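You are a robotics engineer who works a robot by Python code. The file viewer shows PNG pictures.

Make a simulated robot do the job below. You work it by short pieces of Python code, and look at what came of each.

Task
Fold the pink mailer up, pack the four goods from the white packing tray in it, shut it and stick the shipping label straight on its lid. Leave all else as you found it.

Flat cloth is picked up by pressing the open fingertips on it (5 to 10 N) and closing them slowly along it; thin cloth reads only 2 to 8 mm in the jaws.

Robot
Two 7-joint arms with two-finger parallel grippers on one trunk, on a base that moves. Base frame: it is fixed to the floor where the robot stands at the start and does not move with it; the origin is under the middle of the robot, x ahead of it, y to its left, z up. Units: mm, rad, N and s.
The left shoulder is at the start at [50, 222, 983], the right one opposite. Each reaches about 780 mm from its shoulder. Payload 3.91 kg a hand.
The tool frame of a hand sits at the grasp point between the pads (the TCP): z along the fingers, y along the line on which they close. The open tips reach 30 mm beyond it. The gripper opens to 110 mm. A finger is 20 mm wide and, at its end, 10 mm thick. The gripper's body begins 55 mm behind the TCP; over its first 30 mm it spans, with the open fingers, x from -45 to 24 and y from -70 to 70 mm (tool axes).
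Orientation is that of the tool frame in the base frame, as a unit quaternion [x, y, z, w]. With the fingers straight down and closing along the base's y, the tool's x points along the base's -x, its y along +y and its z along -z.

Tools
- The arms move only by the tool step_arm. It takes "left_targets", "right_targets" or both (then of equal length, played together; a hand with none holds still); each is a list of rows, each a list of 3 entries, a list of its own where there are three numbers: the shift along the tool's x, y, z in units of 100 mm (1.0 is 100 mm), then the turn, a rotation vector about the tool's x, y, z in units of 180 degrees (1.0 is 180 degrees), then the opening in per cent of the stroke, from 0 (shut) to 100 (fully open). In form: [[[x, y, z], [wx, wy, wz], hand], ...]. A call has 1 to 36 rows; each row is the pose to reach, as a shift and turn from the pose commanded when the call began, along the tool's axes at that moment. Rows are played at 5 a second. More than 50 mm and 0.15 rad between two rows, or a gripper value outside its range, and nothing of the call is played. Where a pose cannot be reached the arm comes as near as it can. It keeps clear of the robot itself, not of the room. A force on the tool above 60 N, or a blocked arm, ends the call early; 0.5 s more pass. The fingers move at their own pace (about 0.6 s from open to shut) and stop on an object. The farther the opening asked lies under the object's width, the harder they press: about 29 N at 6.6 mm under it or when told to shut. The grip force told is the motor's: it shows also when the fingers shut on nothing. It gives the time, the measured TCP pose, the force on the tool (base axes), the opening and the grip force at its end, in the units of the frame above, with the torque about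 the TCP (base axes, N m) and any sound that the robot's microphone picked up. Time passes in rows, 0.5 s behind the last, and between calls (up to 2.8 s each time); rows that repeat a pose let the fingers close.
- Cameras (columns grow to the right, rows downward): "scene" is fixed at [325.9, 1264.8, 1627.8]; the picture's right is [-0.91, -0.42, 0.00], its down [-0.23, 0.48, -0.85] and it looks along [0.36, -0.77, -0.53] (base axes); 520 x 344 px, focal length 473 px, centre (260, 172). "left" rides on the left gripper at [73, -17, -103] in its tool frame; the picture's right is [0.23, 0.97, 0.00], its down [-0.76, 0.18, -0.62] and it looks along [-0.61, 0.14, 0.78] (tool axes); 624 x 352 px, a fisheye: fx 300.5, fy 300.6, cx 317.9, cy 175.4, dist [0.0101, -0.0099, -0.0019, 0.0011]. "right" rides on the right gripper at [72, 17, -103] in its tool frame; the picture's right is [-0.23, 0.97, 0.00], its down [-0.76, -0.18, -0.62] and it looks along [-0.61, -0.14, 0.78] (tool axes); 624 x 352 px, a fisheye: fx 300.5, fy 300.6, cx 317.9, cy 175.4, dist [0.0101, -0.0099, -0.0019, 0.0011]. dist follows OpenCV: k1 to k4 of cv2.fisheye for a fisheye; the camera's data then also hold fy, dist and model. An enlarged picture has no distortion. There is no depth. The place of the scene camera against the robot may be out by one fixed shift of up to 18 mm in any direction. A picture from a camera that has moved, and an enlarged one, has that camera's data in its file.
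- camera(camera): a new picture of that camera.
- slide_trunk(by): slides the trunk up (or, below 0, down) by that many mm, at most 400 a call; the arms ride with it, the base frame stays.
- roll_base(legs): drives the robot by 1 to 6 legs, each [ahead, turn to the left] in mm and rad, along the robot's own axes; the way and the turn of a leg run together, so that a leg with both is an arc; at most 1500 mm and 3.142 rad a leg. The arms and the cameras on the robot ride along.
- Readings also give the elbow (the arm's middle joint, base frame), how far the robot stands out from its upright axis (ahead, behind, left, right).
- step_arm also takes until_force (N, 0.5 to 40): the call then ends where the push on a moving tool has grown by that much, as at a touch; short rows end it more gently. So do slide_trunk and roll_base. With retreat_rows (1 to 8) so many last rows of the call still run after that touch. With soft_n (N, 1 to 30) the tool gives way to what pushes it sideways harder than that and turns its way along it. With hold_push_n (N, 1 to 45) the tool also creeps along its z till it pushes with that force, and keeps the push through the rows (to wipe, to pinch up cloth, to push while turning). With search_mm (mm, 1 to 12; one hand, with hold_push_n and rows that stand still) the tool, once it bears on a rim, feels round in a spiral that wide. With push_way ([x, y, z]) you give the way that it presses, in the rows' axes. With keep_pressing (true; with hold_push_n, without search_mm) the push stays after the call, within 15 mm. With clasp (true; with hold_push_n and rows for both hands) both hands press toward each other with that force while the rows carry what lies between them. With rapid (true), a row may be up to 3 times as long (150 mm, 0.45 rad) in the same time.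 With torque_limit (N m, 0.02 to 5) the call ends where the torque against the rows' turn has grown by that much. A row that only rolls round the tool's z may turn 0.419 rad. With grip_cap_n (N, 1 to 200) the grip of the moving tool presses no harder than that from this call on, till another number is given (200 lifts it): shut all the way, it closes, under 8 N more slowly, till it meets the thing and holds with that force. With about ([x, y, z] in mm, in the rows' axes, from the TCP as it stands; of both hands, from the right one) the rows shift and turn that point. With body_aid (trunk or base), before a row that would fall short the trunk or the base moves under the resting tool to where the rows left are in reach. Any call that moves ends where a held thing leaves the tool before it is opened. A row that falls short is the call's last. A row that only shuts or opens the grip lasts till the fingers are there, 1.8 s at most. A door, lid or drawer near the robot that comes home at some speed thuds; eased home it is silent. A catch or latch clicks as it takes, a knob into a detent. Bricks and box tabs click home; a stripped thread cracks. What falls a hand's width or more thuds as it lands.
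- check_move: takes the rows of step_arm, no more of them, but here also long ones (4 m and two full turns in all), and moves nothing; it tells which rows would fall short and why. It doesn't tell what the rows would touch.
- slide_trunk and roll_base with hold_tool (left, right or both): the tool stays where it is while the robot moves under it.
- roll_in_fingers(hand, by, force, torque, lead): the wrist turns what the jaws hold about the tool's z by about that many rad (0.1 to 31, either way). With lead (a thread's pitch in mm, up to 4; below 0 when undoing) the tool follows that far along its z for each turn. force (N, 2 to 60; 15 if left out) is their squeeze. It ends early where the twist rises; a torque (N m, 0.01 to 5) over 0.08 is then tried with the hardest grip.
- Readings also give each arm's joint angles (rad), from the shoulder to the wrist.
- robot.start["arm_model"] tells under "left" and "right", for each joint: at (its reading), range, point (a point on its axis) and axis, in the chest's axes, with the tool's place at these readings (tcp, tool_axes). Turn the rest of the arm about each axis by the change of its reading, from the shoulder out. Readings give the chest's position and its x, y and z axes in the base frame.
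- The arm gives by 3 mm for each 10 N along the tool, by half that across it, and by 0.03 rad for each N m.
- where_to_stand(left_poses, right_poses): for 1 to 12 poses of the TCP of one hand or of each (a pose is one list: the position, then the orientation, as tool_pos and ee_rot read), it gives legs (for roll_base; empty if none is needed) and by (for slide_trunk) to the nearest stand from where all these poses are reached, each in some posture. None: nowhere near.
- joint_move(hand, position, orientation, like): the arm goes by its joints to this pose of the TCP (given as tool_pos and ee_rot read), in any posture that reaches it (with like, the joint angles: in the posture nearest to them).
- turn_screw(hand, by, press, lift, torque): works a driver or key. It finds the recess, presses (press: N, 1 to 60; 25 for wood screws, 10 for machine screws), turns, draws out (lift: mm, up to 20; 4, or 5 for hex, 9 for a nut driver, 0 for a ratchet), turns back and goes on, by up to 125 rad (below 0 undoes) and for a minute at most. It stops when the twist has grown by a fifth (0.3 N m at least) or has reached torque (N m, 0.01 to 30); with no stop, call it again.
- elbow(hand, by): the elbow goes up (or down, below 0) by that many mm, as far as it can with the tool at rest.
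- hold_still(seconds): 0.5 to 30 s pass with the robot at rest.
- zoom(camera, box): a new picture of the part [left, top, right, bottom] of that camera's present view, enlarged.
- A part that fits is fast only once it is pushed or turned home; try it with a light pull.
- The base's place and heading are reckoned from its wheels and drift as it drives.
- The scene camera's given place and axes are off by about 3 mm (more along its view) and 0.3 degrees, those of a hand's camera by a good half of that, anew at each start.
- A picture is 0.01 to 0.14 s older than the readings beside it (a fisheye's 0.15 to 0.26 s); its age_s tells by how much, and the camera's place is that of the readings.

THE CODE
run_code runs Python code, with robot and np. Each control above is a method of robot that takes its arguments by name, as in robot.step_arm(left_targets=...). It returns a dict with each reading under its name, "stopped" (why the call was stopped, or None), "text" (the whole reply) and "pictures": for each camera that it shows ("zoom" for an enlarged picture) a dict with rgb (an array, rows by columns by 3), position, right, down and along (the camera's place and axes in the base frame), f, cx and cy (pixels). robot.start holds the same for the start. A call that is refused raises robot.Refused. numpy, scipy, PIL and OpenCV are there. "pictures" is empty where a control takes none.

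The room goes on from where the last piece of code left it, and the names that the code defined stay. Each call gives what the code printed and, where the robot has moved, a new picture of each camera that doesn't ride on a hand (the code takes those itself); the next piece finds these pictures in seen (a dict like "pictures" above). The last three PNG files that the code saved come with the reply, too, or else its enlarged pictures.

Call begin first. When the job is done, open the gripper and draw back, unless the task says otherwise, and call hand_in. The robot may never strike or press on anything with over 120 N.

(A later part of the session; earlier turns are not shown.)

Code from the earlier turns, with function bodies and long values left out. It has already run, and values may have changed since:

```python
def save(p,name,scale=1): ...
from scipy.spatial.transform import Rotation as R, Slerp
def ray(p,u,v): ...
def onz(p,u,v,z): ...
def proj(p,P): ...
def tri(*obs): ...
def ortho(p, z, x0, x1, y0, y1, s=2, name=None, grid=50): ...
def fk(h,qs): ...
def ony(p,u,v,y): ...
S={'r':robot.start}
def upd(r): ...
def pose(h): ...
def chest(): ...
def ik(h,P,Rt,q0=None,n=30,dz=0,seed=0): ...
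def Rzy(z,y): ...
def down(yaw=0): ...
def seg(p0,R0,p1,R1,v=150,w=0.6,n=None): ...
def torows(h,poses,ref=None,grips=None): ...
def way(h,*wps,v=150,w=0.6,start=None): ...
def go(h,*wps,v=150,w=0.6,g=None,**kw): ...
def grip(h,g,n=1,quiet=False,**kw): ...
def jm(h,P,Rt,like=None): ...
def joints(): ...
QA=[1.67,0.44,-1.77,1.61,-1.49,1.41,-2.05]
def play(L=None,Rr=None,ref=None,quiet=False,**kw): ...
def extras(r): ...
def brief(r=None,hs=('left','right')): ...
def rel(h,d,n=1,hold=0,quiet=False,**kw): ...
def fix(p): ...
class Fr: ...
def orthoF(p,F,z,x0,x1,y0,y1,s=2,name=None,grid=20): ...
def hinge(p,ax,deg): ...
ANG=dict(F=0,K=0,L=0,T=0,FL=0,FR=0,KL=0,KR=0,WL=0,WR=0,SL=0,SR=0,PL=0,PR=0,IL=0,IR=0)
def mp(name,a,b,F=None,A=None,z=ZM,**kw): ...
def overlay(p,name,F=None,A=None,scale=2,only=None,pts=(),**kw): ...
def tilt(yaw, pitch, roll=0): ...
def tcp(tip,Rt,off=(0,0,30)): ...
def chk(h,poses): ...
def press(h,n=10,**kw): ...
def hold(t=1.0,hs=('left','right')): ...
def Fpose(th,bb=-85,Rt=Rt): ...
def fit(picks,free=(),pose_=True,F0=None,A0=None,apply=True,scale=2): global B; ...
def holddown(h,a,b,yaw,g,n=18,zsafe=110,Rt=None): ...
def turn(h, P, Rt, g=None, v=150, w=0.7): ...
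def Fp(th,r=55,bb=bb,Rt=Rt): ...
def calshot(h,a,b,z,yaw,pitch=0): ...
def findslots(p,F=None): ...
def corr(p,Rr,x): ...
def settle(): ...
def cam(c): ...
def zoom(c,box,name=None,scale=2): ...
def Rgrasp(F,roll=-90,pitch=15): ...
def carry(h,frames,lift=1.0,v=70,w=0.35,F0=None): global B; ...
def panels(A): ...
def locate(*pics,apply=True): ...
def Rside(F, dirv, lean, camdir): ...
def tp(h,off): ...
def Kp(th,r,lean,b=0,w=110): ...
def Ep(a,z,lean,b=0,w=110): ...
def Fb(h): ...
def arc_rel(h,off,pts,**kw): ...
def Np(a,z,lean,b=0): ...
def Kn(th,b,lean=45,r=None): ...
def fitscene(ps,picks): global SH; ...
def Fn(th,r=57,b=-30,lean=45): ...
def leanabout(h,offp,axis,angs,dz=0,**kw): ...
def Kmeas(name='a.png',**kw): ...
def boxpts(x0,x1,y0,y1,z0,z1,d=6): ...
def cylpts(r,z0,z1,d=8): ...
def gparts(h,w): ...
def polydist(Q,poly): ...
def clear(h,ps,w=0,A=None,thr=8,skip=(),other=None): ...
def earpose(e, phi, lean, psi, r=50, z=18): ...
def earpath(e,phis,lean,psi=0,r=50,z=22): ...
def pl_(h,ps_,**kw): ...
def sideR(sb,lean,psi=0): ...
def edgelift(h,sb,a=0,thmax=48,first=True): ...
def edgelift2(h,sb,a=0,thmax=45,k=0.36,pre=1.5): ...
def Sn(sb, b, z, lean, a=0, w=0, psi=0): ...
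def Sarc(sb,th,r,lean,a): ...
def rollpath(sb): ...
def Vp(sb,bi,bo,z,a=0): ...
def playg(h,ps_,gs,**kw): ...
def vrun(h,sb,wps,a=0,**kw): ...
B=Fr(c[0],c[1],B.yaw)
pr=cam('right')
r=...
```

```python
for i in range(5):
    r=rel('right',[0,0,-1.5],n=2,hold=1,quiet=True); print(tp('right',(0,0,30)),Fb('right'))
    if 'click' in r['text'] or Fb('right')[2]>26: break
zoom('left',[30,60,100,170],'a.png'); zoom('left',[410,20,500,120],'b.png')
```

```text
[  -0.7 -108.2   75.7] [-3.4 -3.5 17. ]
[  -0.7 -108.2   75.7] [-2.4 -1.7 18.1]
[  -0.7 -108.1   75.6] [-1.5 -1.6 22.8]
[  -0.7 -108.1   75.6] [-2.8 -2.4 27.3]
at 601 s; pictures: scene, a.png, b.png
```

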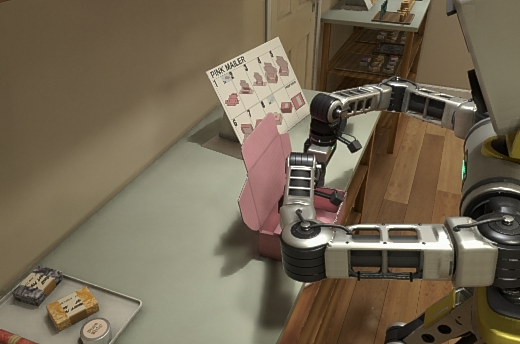

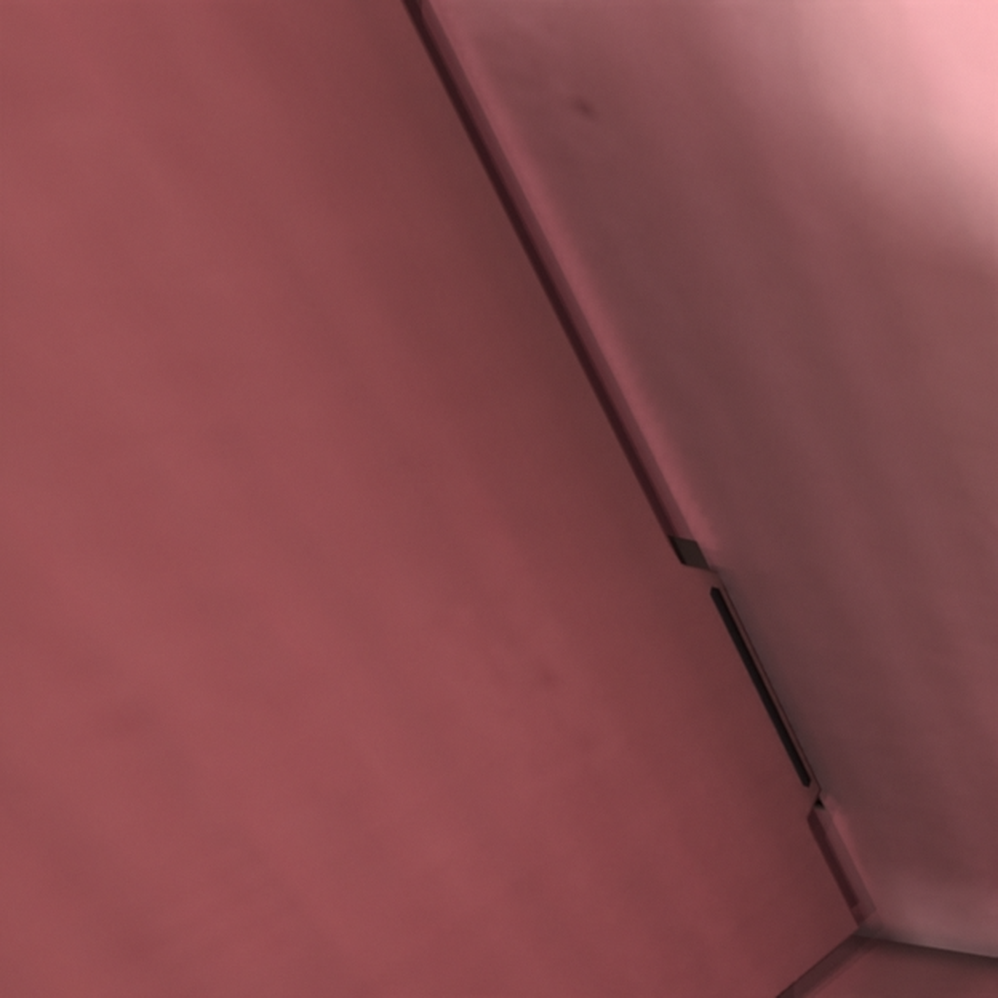

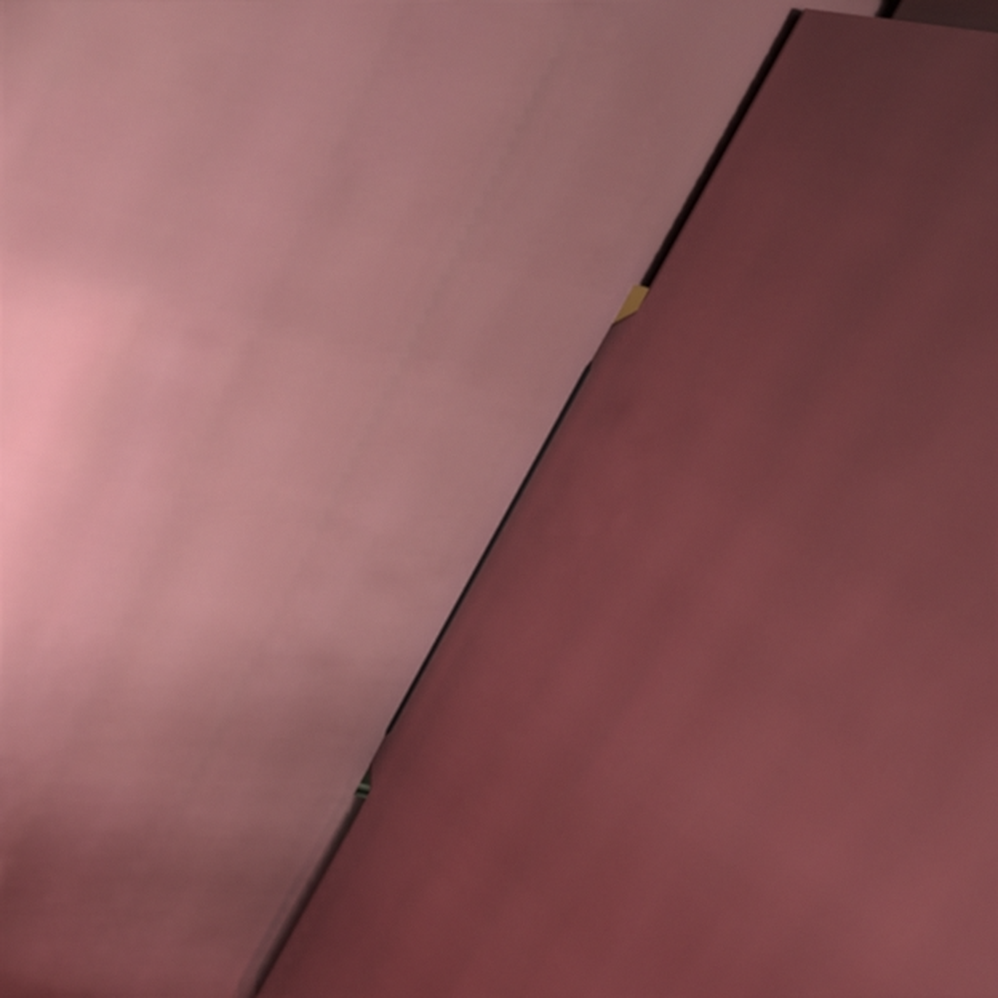

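```python
rel('right',[0,0,22],n=3,quiet=True)
def Wp(bi,z,w,lean):
    Rt=sideR(-1,-lean); return (tcp(B(0,-bi,z),Rt,(0,w/2,30)),Rt)
go('right',Wp(99,86,26,0),g=26/1.1,quiet=True); grip('right',26/1.1,quiet=True)
go('right',Wp(99,18,26,0),v=50,until_force=5,quiet=True)
playg('right',[Wp(101,17,22,1.5),Wp(103,16,18,3),Wp(105,15,14,4.5),Wp(105,15,14,4.5)],[20,18/1.1,14/1.1,14/1.1]); print(tp('right',(0,7,30)),Fb('right'))
for i in range(4):
    rel('right',B.d(0,-1.5,0),hold=1,quiet=True); print(tp('right',(0,7,30)),Fb('right'),S['r']['right_grip_width'])
    if Fb('right')[1]>9: break
for i in range(4):
    r=rel('right',B.d(0,0,-2),n=2,hold=1,quiet=True); print(tp('right',(0,7,30)),Fb('right'))
    if 'click' in r['text']: break
zoom('left',[30,60,100,170],'a.png'); save(cam('right'),'b.png',2)
```

```text
[   0.3 -104.7   16.6] [0.7 3.  2.4]
[   0.2 -104.9   16.6] [0.2 3.9 2.5] 14.5
[   1.  -104.9   17.5] [1.1 6.5 2.9] 14.6
[   0.7 -107.6   16.9] [0.4 5.9 1.7] 15.0
[   0.7 -108.    16.9] [-0.2  8.7  1.7] 15.4
[   0.6 -107.8   16.5] [-0.5  8.3  5. ]
[   0.2 -106.9   13.1] [1.3 7.6 3.6]
[   1.4 -107.1   13.3] [-1.1 10.3  5. ]
[  -0.5 -107.2   12.2] [-0.5  8.8  5.2]
at 614 s; pictures: scene, a.png, b.png
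```

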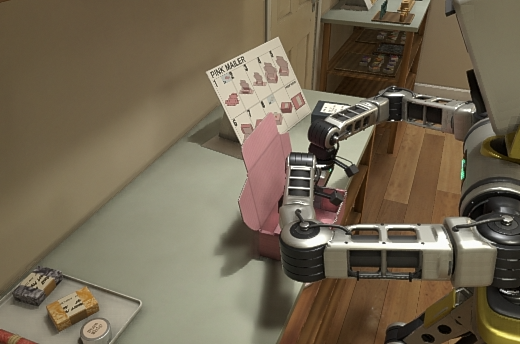

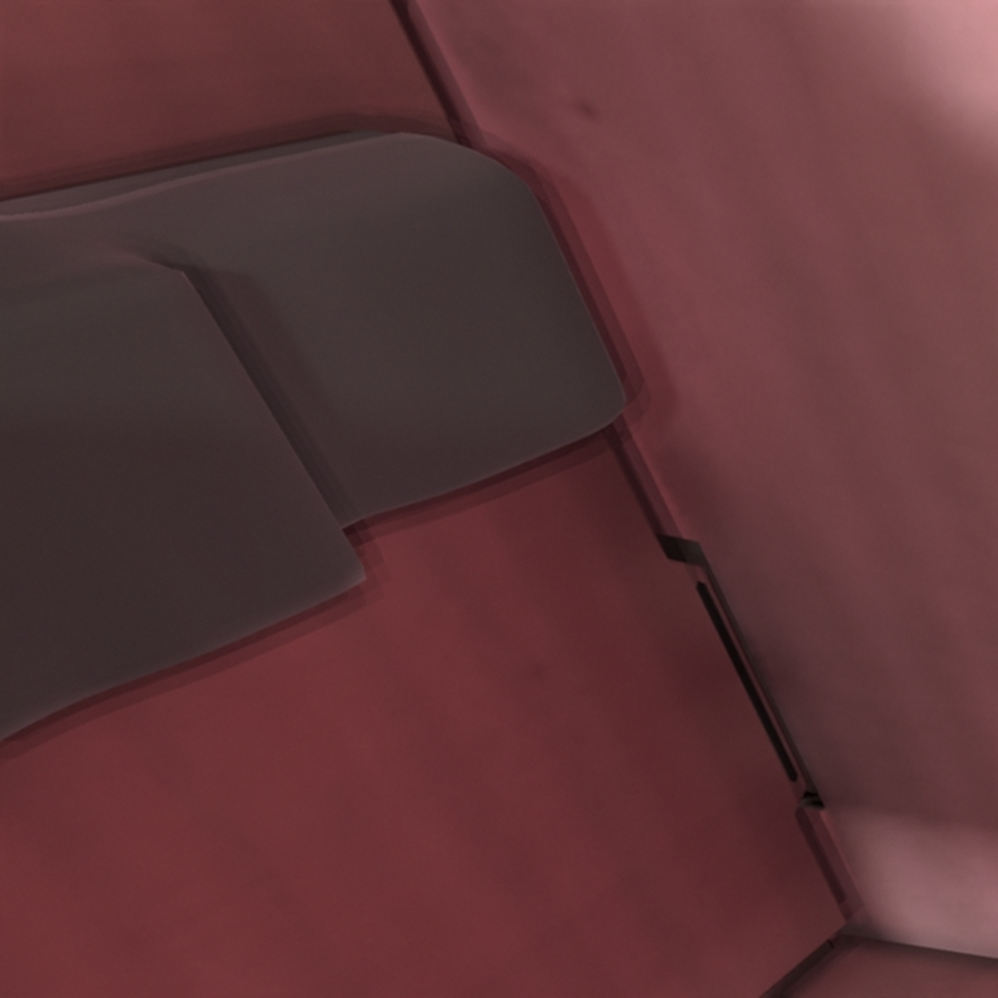

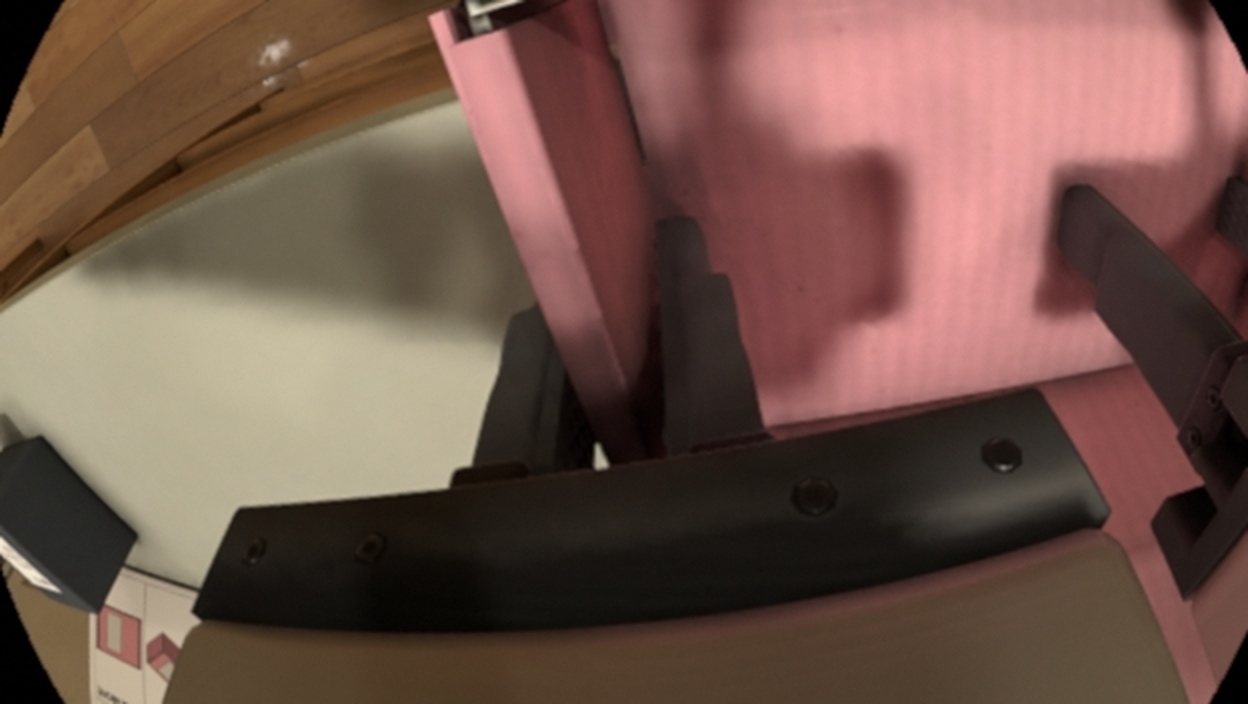

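```python
rel('right',B.d(0,5,1),n=2,quiet=True); grip('right',24,quiet=True)
go('right',(B(0,-111.5,118),down(B.yaw)),v=60,quiet=True)
grip('right',0,n=1,quiet=True)
go('right',B(0,-106,114),v=30,quiet=True)
r=go('right',B(0,-106,98),v=10,until_force=5,quiet=True); print(tp('right',(0,0,30)),Fb('right'))
if r['stopped']:
    rel('right',[0,0,-8],n=4,hold=1,quiet=True); print(tp('right',(0,0,30)),Fb('right'))
    for i in range(9):
        r=rel('right',[0,0,-2],n=2,hold=1,quiet=True); print(tp('right',(0,0,30)),Fb('right'))
        if 'click' in r['text'] or Fb('right')[2]>42: break
zoom('left',[30,60,100,170],'a.png'); save(cam('right'),'b.png',2)
```

```text
>> ['stopped in row 2 (right hand): the held thing left the tool; the commanded pose is now the measured one']
  >> ["stopped in row 7 (right hand): the force on the tool changed by as much as was asked; the commanded pose now lies on the row's line, as far along as the tool got"]
[  -0.8 -106.    75.1] [ 0.4 -0.8  1.8]
  >> ['heard: click, click']
[  -1.  -106.2   73. ] [-0.3  0.8 16.5]
[  -1.  -106.1   72.8] [-0.8  1.  18.7]
[  -1.1 -105.6   72.5] [-0.2  0.1 22.8]
[  -0.6 -105.7   71.8] [-1.2  0.4 23.9]
[  -0.6 -105.8   71.3] [-1.3  1.2 29.2]
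[  -0.5 -106.    72.1] [-0.3  1.  32.9]
[  -0.5 -105.9   72.1] [-3.9 -0.2 37.5]
[  -0.5 -105.7   72. ] [-4.8 -3.  40.5]
[  -0.5 -105.8   72. ] [-6.1 -0.9 44.6]
at 629 s; pictures: scene, a.png, b.png
```

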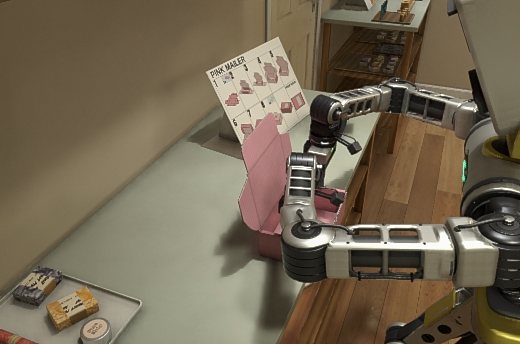

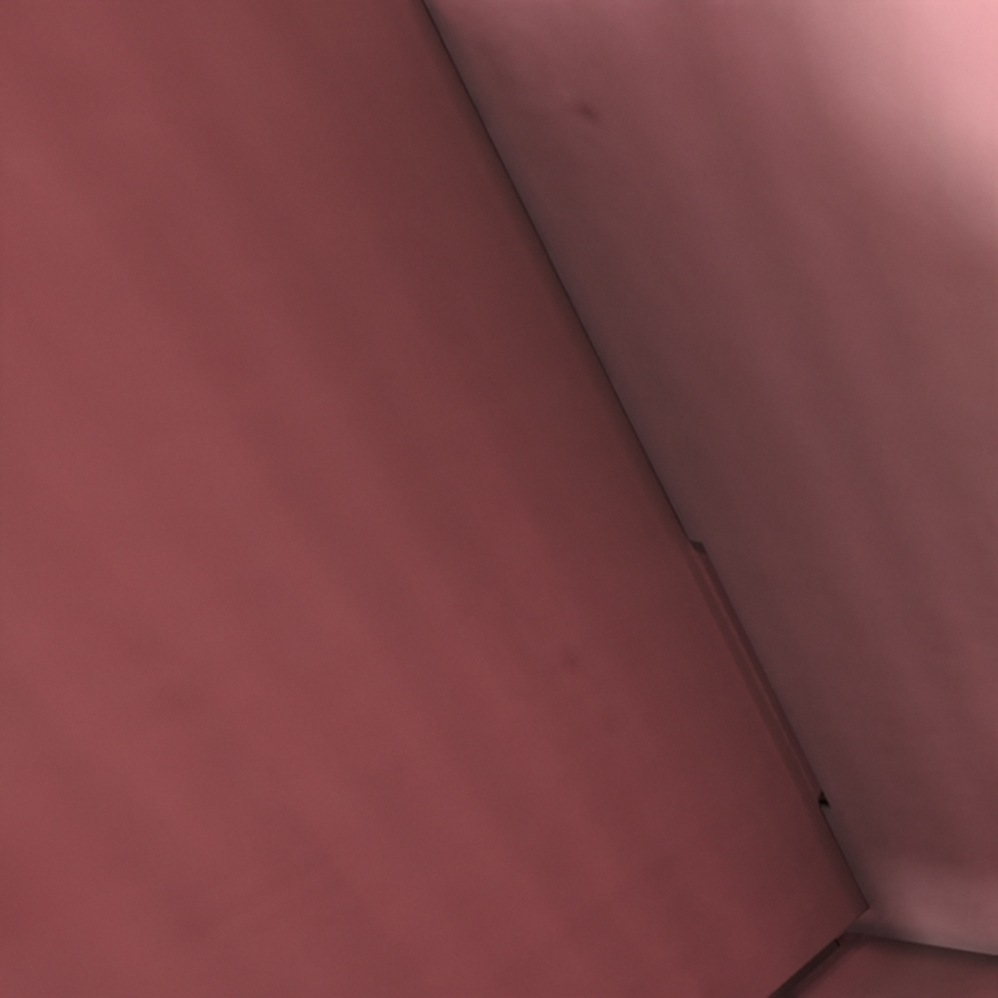

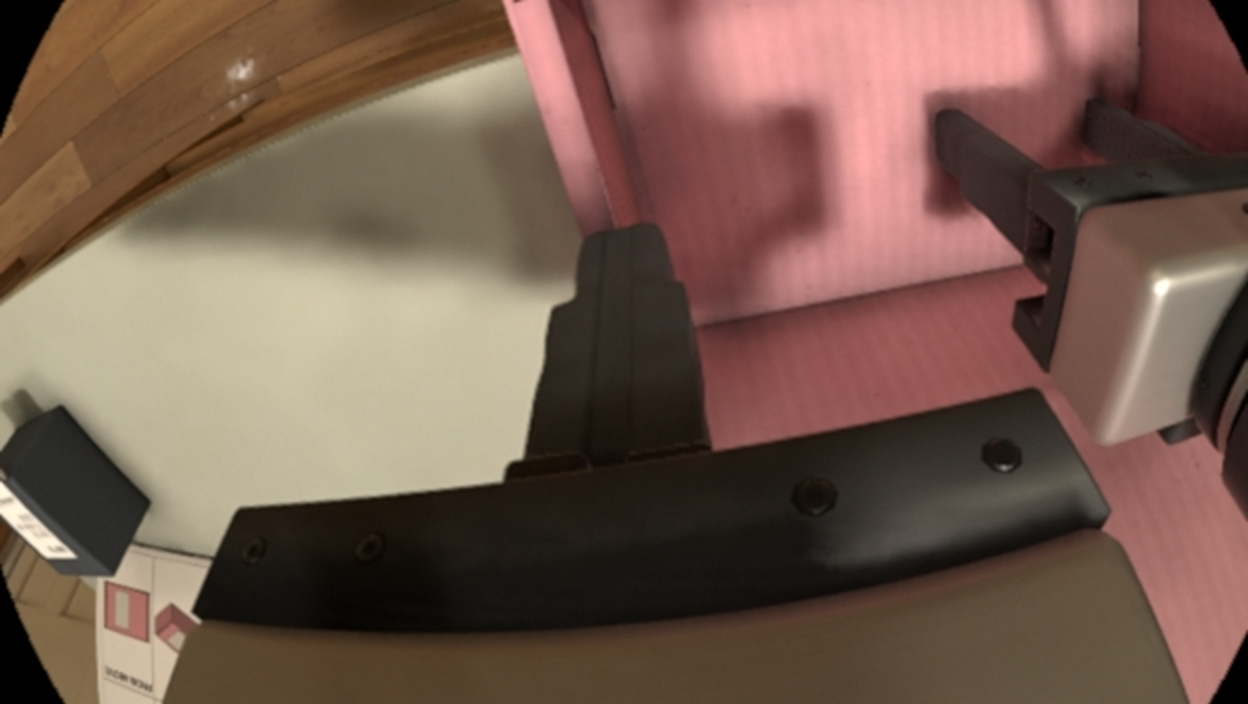

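```python
rel('right',[0,0,60],n=5,quiet=True)
go('right',(B(-60,-260,190),down(B.yaw)),g=100,quiet=True)
rel('left',[0,0,100],n=5,quiet=True)
go('left',(B(0,80,135),down(B.yaw)),g=100,quiet=True)
pl=cam('left'); orthoF(pl,B,73,-80,80,60,140,s=6,name='a.png',grid=10)
ANG.update(SR=89,PR=90,IR=90,FR=90,KR=90)
overlay(pl,'b.png')
```

```text
at 636 s; pictures: scene, a.png, b.png
```

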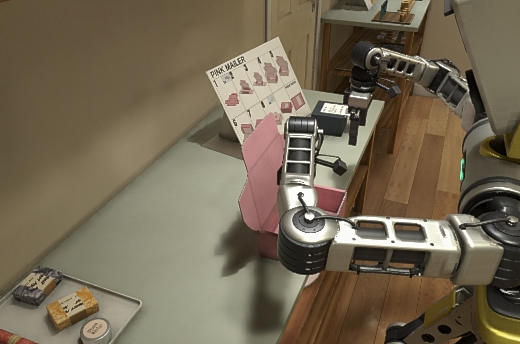

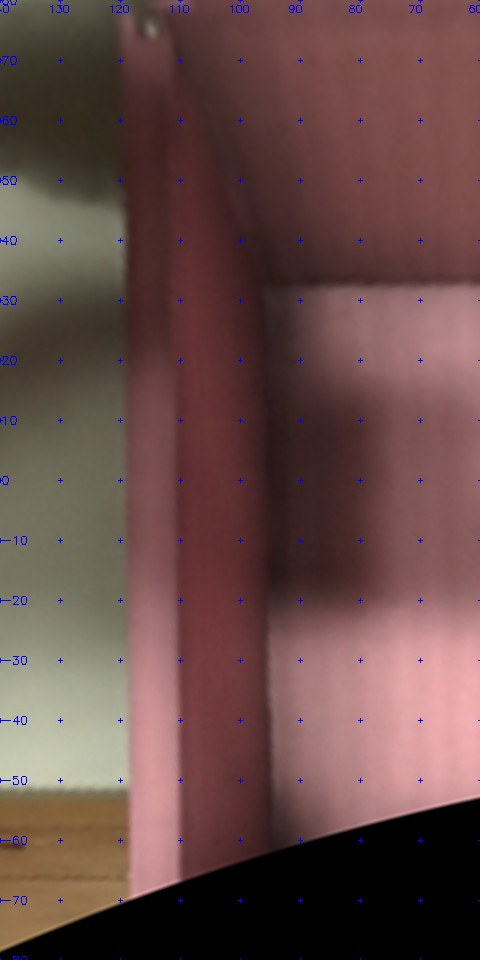

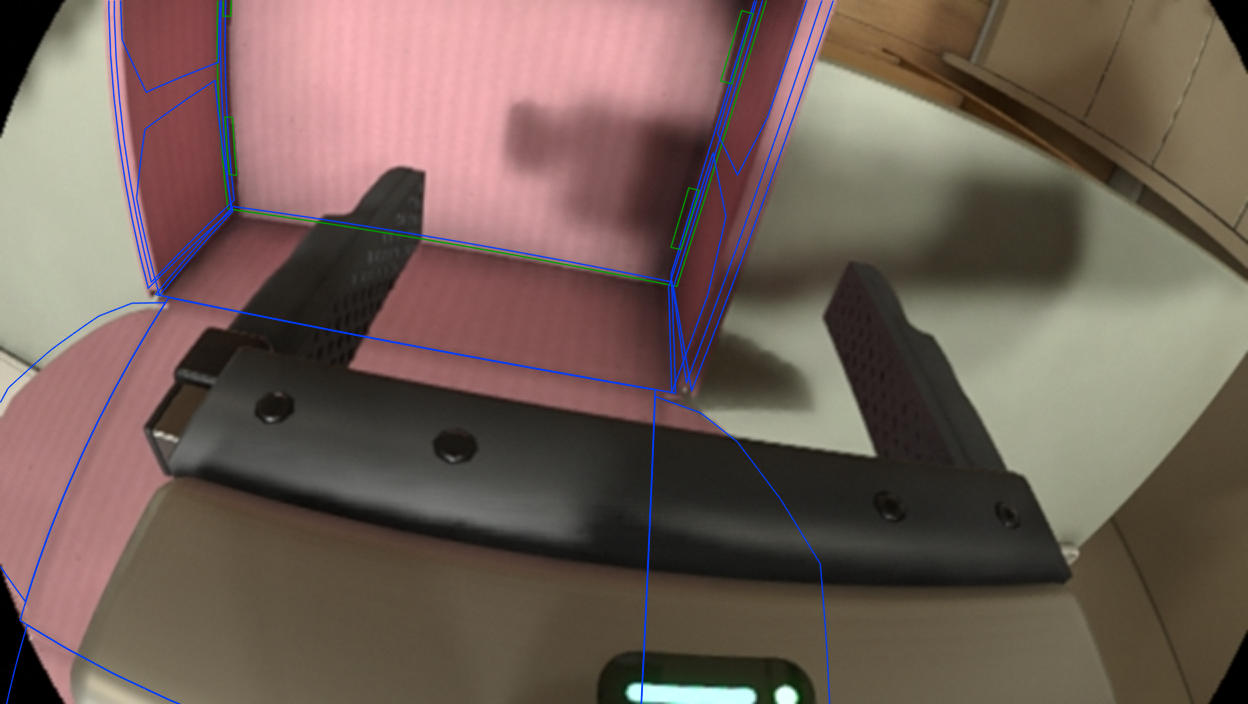

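```python
go('left',B(0,108.5,116),g=0,quiet=True)
r=go('left',B(0,108.5,98),v=10,until_force=4,quiet=True); print(tp('left',(0,0,30)),Fb('left'))
if r['stopped']:
    r=rel('left',[0,0,-8],n=4,hold=1,quiet=True); print(tp('left',(0,0,30)),Fb('left'))
rel('left',[0,0,50],n=4,quiet=True)
go('left',B(-20,0,170),g=100,quiet=True)
pl=cam('left'); overlay(pl,'a.png')
go('left',([640,700,1080],down(3.6)),quiet=True)
TR=[]
for P,Rt in (([720,720,1080],tilt(20,15)),([720,900,1080],tilt(5,15))):
    go('left',(P,Rt),quiet=True); p=cam('left'); TR.append(p)
save(TR[0],'b.png',2); save(TR[1],'c.png',2); joints()
```

```text
>> ["stopped in row 10 (left hand): the force on the tool changed by as much as was asked; the commanded pose now lies on the row's line, as far along as the tool got"]
[ -0.6 109.7  74.4] [-0.3  0.2  2.3]
[ -0.7 106.9  72.9] [ 0.8  0.1 16.3]
  >> ['left hand out of reach, approached as far as the arm can: row 7 (row 7: joint 7 at its end (1 is at the shoulder); short by 18.0 mm and 0.035 rad)']
left [1.801, 0.988, -1.504, 1.082, -1.618, 1.593, -3.009] [393.0, 865.1, 1182.7]
right [1.504, 1.162, -1.121, 2.053, -1.408, 1.927, -2.229] [414.2, -82.6, 1140.3]
at 651 s; pictures: scene, a.png, b.png, c.png
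```

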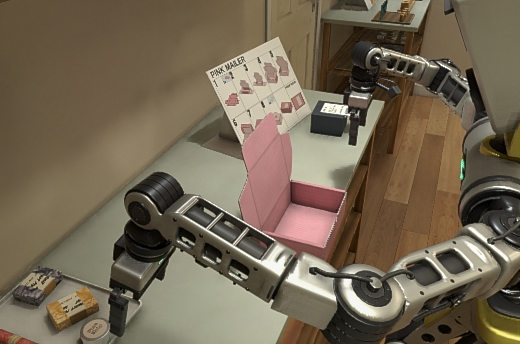

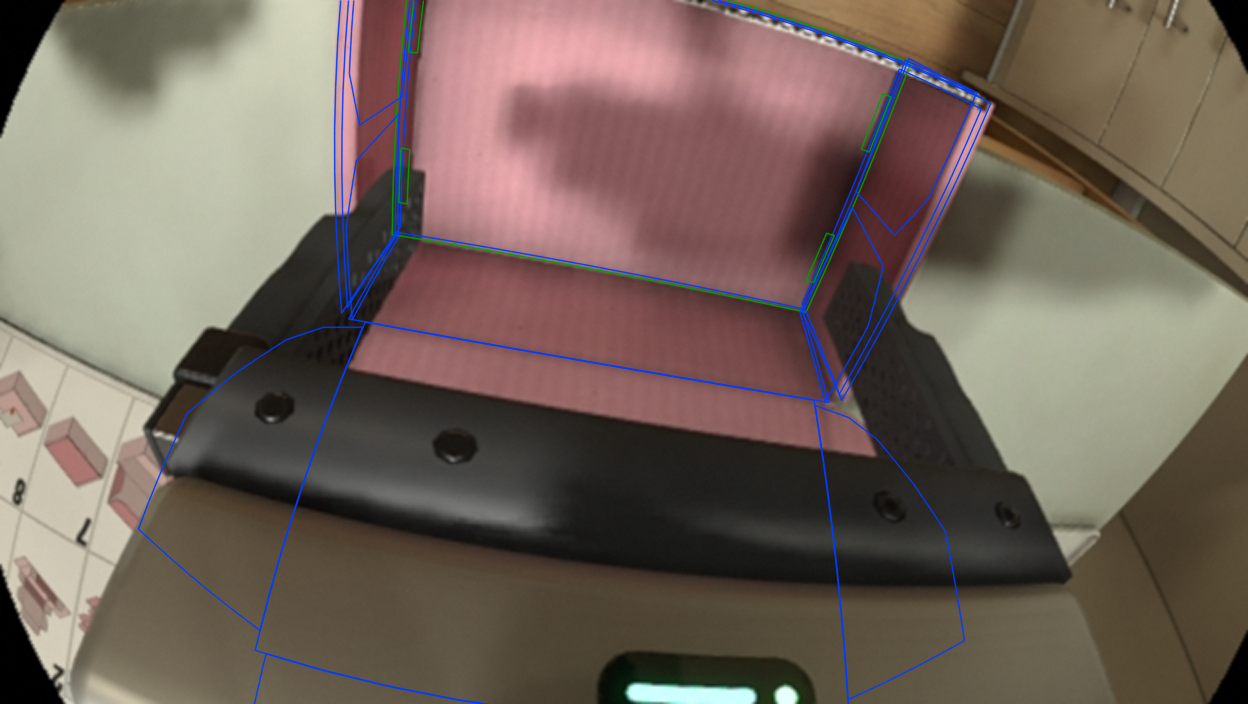

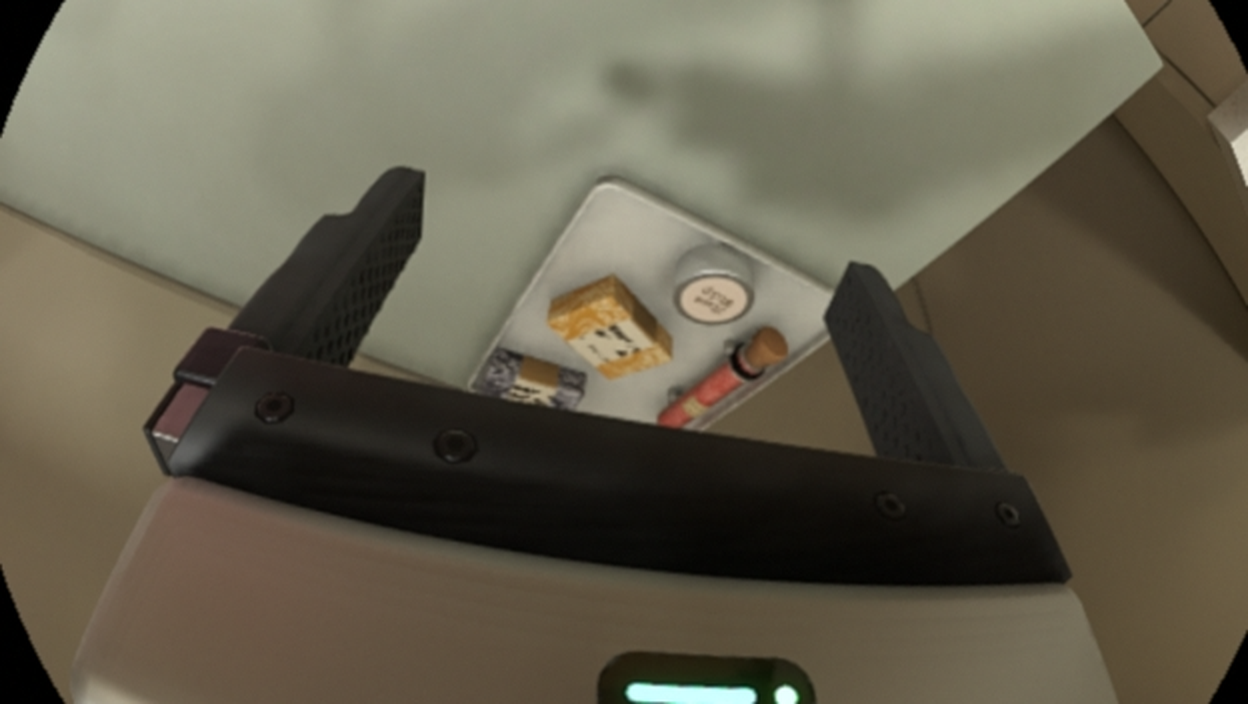

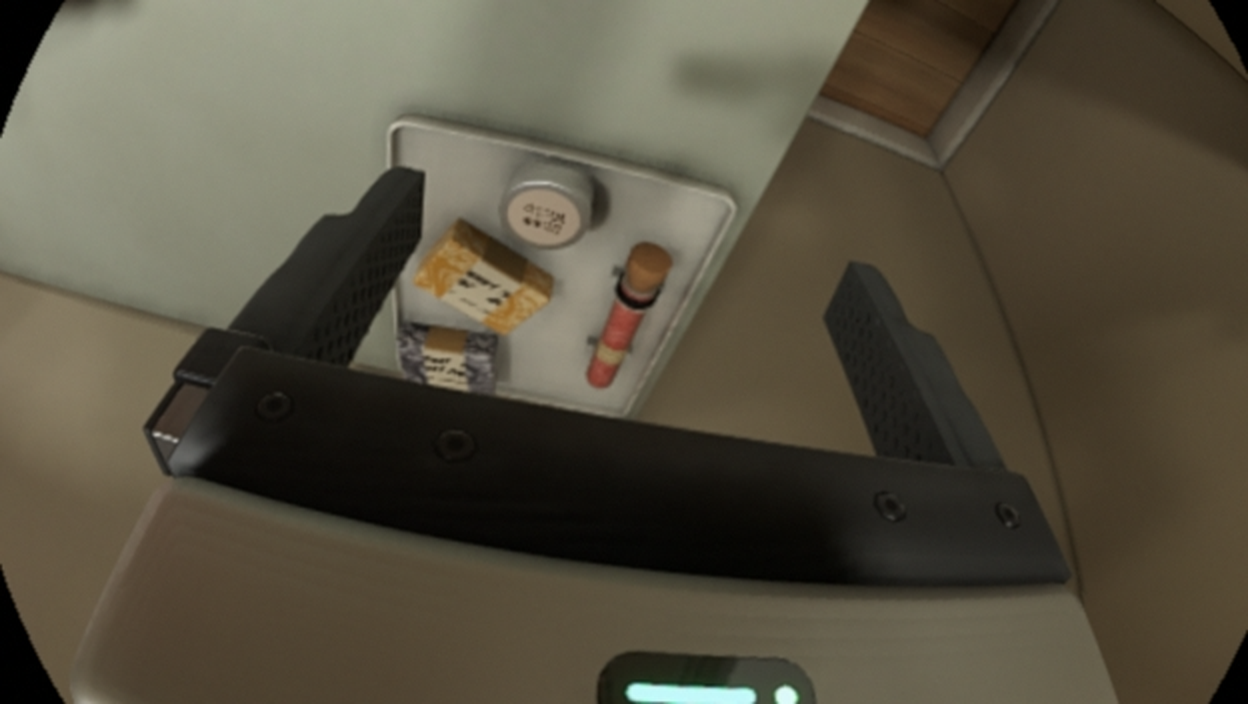

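```python
pz=zoom('left',[190,50,380,215],'a.png')
p1,p2=TR
def T2(a,b): 
    P,e=tri((p1,a[0]/2,a[1]/2),(p2,b[0]/2,b[1]/2)); return P.round(1),round(e[0],1)
print('jar top',T2((714,299),(547,217)))
print('orange',T2((548,319),(415,281)),T2((610,380),(505,333)),T2((672,359),(550,302)))
print('tray',T2((606,177),(398,118)))
print('tube end',T2((668,420),(600,378)),'cork',T2((768,345),(649,262)))
ortho(pz,895,820,1140,730,1020,s=3.5,name='b.png',grid=20)
go('right',([470,250,960],tilt(0,-30)),quiet=True)
pr=cam('right'); save(pr,'c.png',2)
```

```text
jar top (array([874.7, 866.2, 887.4]), 0.1)
orange (array([971. , 785.8, 882.7]), 1.3) (array([1004.1,  860.7,  886.6]), 0.5) (array([952.6, 885.9, 885.8]), 1.3)
tray (array([845.6, 760.2, 864.8]), 0.6)
tube end (array([1049.4,  950.3,  873.5]), 1.3) cork (array([899.6, 941. , 876.5]), 0.5)
at 654 s; pictures: scene, a.png, b.png, c.png
```

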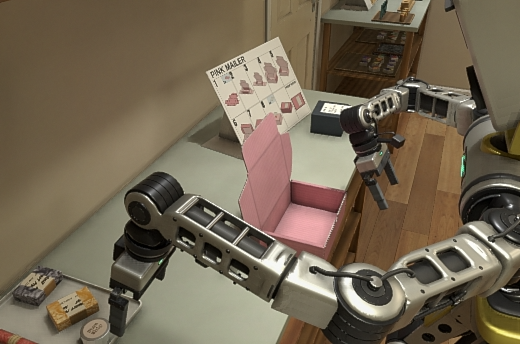

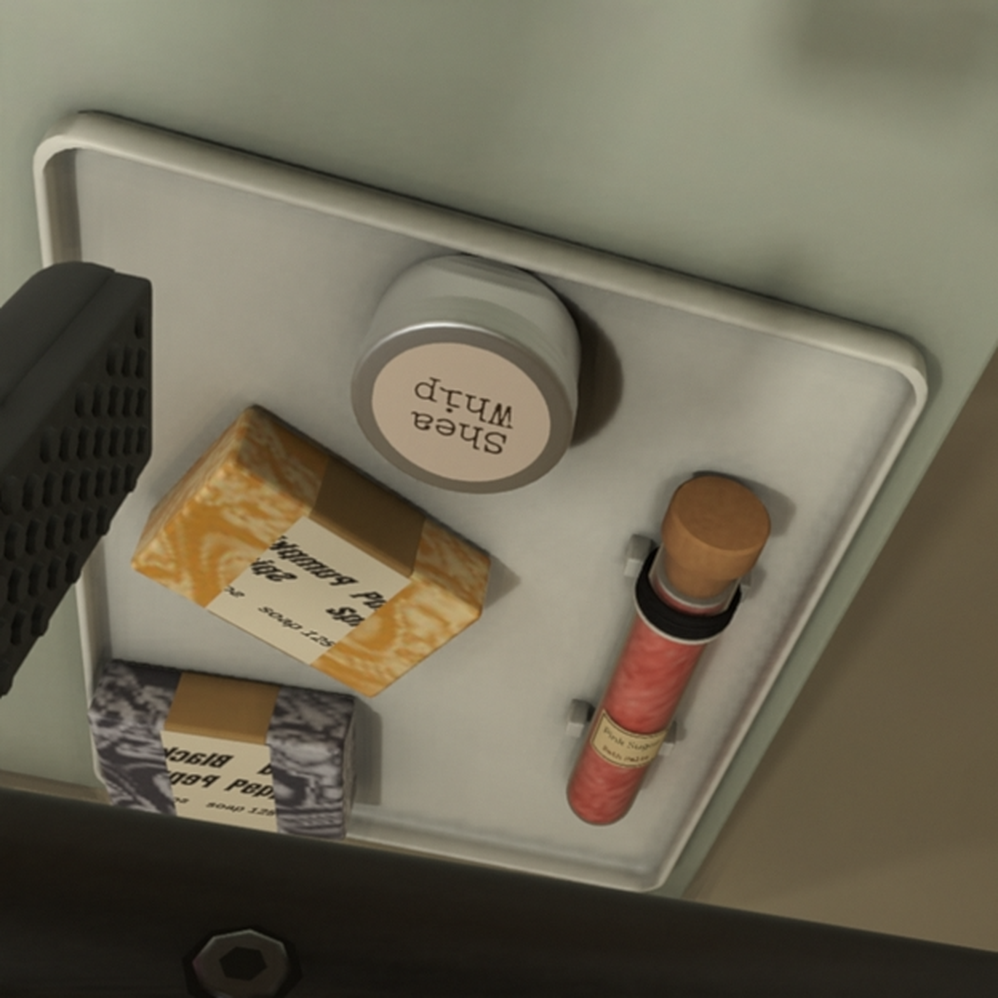

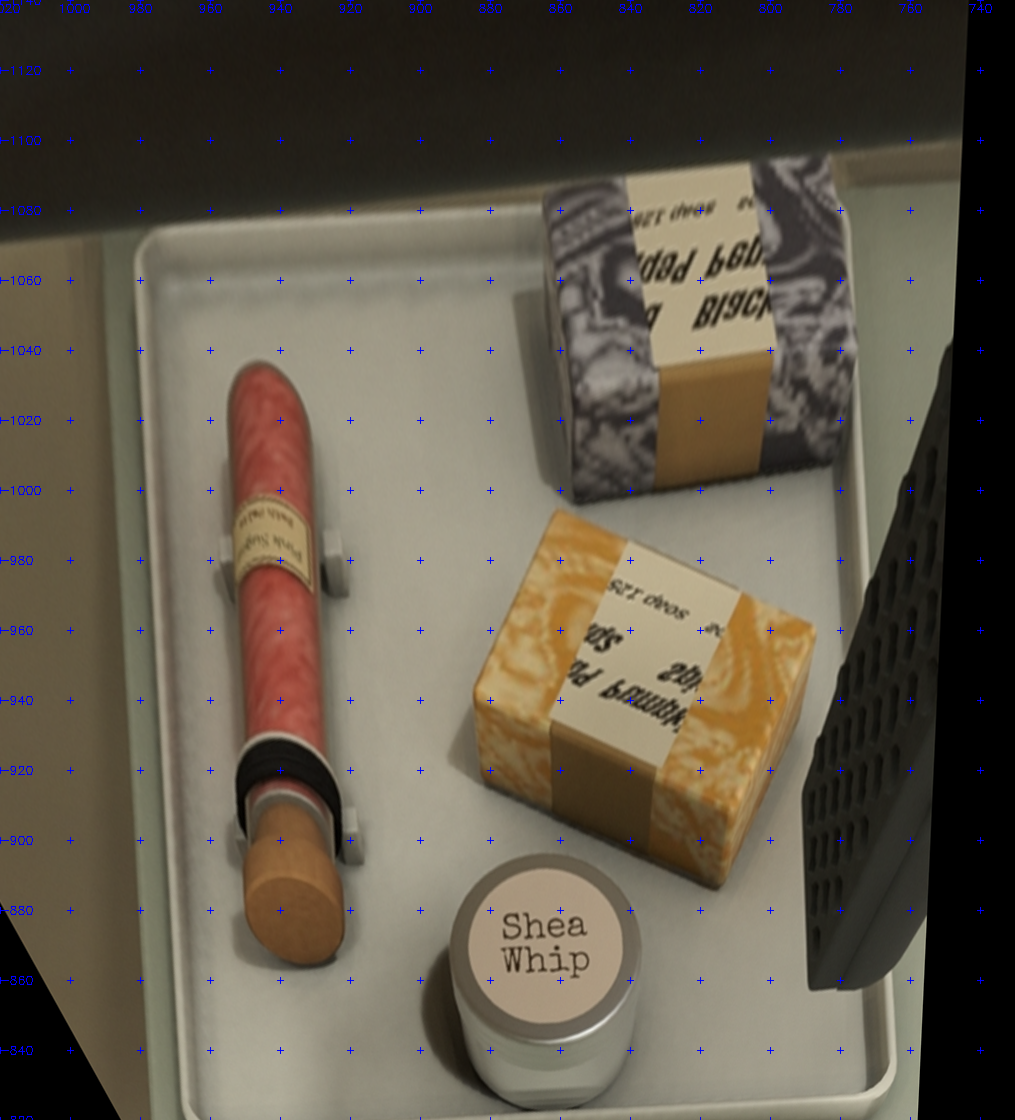

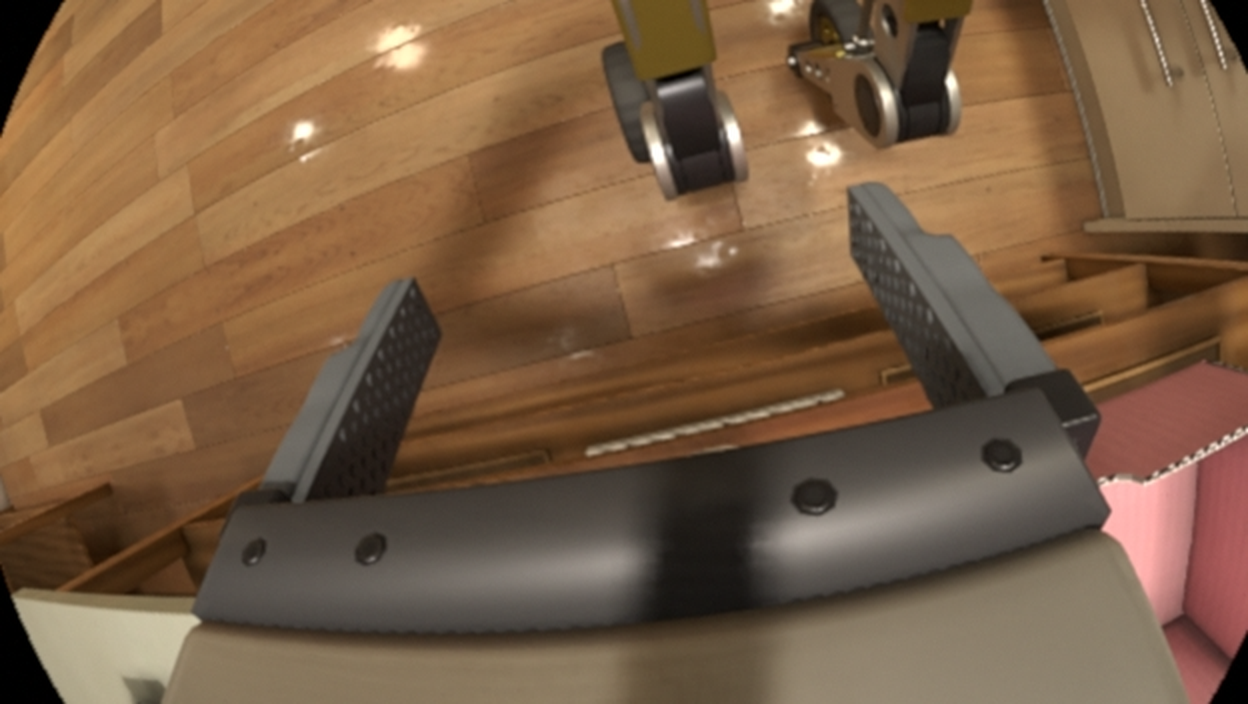

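```python
go('left',([600,720,1100],down(10)),quiet=True)
go('right',(B(-125,-60,100),down(B.yaw)),quiet=True); go('right',B(-105,0,39),quiet=True)
go('right',B(-85.5+52,0,39),v=40,until_force=8,quiet=True); print(tp('right',(0,0,30)))
rel('right',B.d(-15,0,0),quiet=True); rel('right',[0,0,120],n=5,quiet=True)
c=B(52,0,0); B=Fr(c[0],c[1],B.yaw); print(B)
go('right',B(-40,0,170),quiet=True); pr=cam('right'); overlay(pr,'a.png')
def ikat(h,stand,P,Rt,q0,dz=0):
    x,y,hd=stand; old=S['r']; A=R.from_euler('z',hd,degrees=True).as_matrix()
    S['r']={'chest position':[x,y,old['chest position'][2]+dz],'chest axes':A.T.tolist()}
    try: o=ik(h,P,Rt,q0=np.array(q0))[0]
    finally: S['r']=old
    return round(o[0],2),round(o[3],2),np.round(o[1],2).tolist(),o[2].round()
for st in ((305,640,-45),(300,680,-60)):
    print(st)
    for P,Rt in (([1080,820,900],tilt(6,10)),([1080,820,1000],tilt(6,10)),([962,836,895],down(66)),([962,836,895],down(156+90)),([965,946,895],down(4)),([875,866,895],down(0)),(B(0,0,33),down(B.yaw)),(B(0,0,33),down(B.yaw+90)),(B(0,0,33),down(B.yaw-90))):
        print('  ',ikat('left',st,P,Rt,QA))
```

```text
[-32.6  -0.4  10.1]
Fr(673.5,395.5,3.74)
(305, 640, -45)
   (0.29, np.float64(0.0), [1.33, 1.27, -1.43, 0.8, -1.63, 1.3, -2.71], array([ 769.,  884., 1120.]))
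   (0.28, np.float64(0.0), [1.7, 1.28, -1.58, 0.81, -1.69, 1.52, -2.73], array([ 769.,  885., 1157.]))
   (0.7, np.float64(0.0), [0.49, 1.64, -0.76, 1.4, -1.46, 1.31, -1.43], array([ 715.,  966., 1157.]))
   (0.0, np.float64(19.23), [1.87, 1.51, -2.57, 1.86, -2.59, 1.0, -3.0], array([ 731.,  948., 1136.]))
   (0.14, np.float64(0.0), [0.81, 1.75, -1.22, 1.2, -1.3, 1.25, -2.86], array([ 693.,  985., 1172.]))
   (0.51, np.float64(0.0), [0.91, 1.93, -1.33, 1.8, -1.43, 1.15, -2.49], array([ 653., 1010., 1200.]))
   (0.64, np.float64(0.0), [1.58, 0.5, -1.78, 1.73, -1.59, 1.37, -1.06], array([ 777.,  658., 1142.]))
   (0.64, np.float64(0.0), [1.58, 0.5, -1.78, 1.73, -1.59, 1.37, 0.51], array([ 777.,  659., 1142.]))
   (0.37, np.float64(0.0), [1.59, 0.5, -1.79, 1.73, -1.59, 1.36, -2.63], array([ 777.,  658., 1143.]))
(300, 680, -60)
   (0.34, np.float64(0.0), [0.71, 1.65, -1.06, 0.97, -1.4, 1.16, -2.66], array([ 777.,  894., 1154.]))
   (0.33, np.float64(0.0), [0.87, 1.68, -0.83, 0.98, -1.61, 1.49, -2.67], array([ 772.,  901., 1165.]))
   (0.59, np.float64(0.0), [0.7, 1.98, -1.32, 1.49, -1.16, 1.05, -1.49], array([ 731.,  940., 1223.]))
   (0.19, np.float64(0.0), [-0.71, 2.35, -1.06, 1.49, -2.67, -0.73, -2.51], array([ 779.,  742., 1287.]))
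   (0.14, np.float64(0.0), [1.22, 2.06, -1.7, 1.28, -1.28, 1.21, -2.86], array([ 696.,  984., 1182.]))
   (0.34, np.float64(0.0), [0.96, 2.23, -1.58, 1.86, -1.33, 0.99, -2.53], array([ 664.,  990., 1238.]))
   (0.61, np.float64(0.0), [1.55, 0.78, -1.74, 1.83, -1.64, 1.4, -0.98], array([ 799.,  650., 1134.]))
   (0.61, np.float64(0.0), [1.54, 0.78, -1.74, 1.83, -1.64, 1.4, 0.59], array([ 799.,  650., 1134.]))
   (0.46, np.float64(0.0), [1.56, 0.78, -1.75, 1.83, -1.63, 1.39, -2.55], array([ 799.,  650., 1137.]))
at 665 s; pictures: scene, a.png
```

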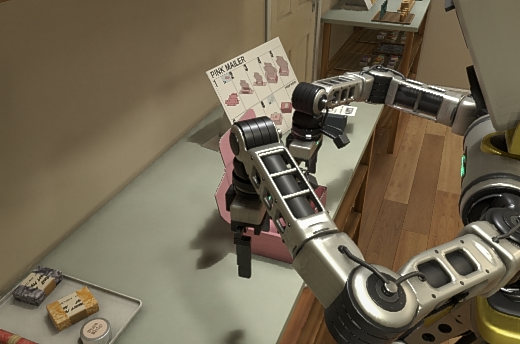

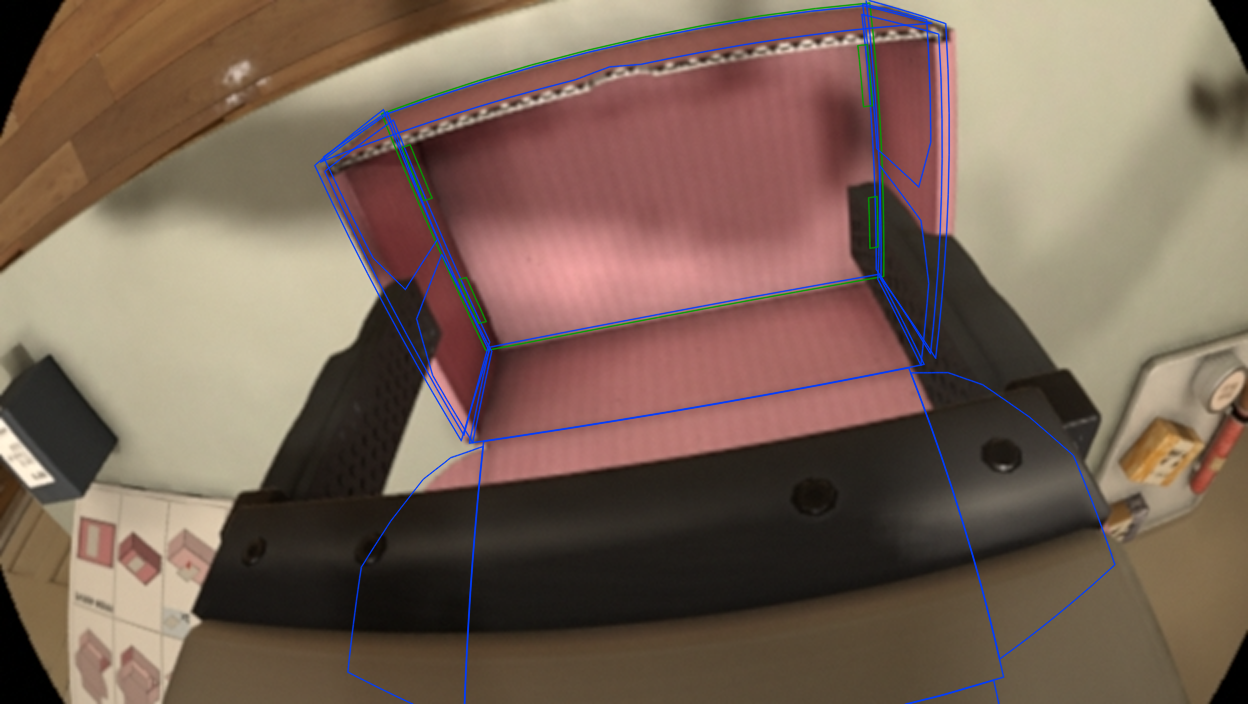

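```python
print(onz(TR[0],1210/2,115/2,900),onz(TR[0],1162/2,65/2,860))
go('right',([520,170,1090],down(3.6)),quiet=True)
go('left',([520,620,1090],down(3.6)),quiet=True)
print(S['r']['stands out']); joints()
pl=cam('left'); save(pl,'a.png',2)
ortho(pl,900,-100,900,900,1700,s=0.9,name='b.png',grid=100)
```

```text
[539.4 991.7 900. ] [544.4 973.2 860. ]
[383.0, 293.0, 521.0, 549.0]
left [1.88, 0.984, -1.417, 2.131, -1.194, 1.819, -1.941] [389.6, 864.5, 1203.6]
right [1.751, 1.138, -1.236, 2.243, -1.185, 1.904, -1.962] [419.4, -79.8, 1173.4]
at 669 s; pictures: scene, a.png, b.png
```

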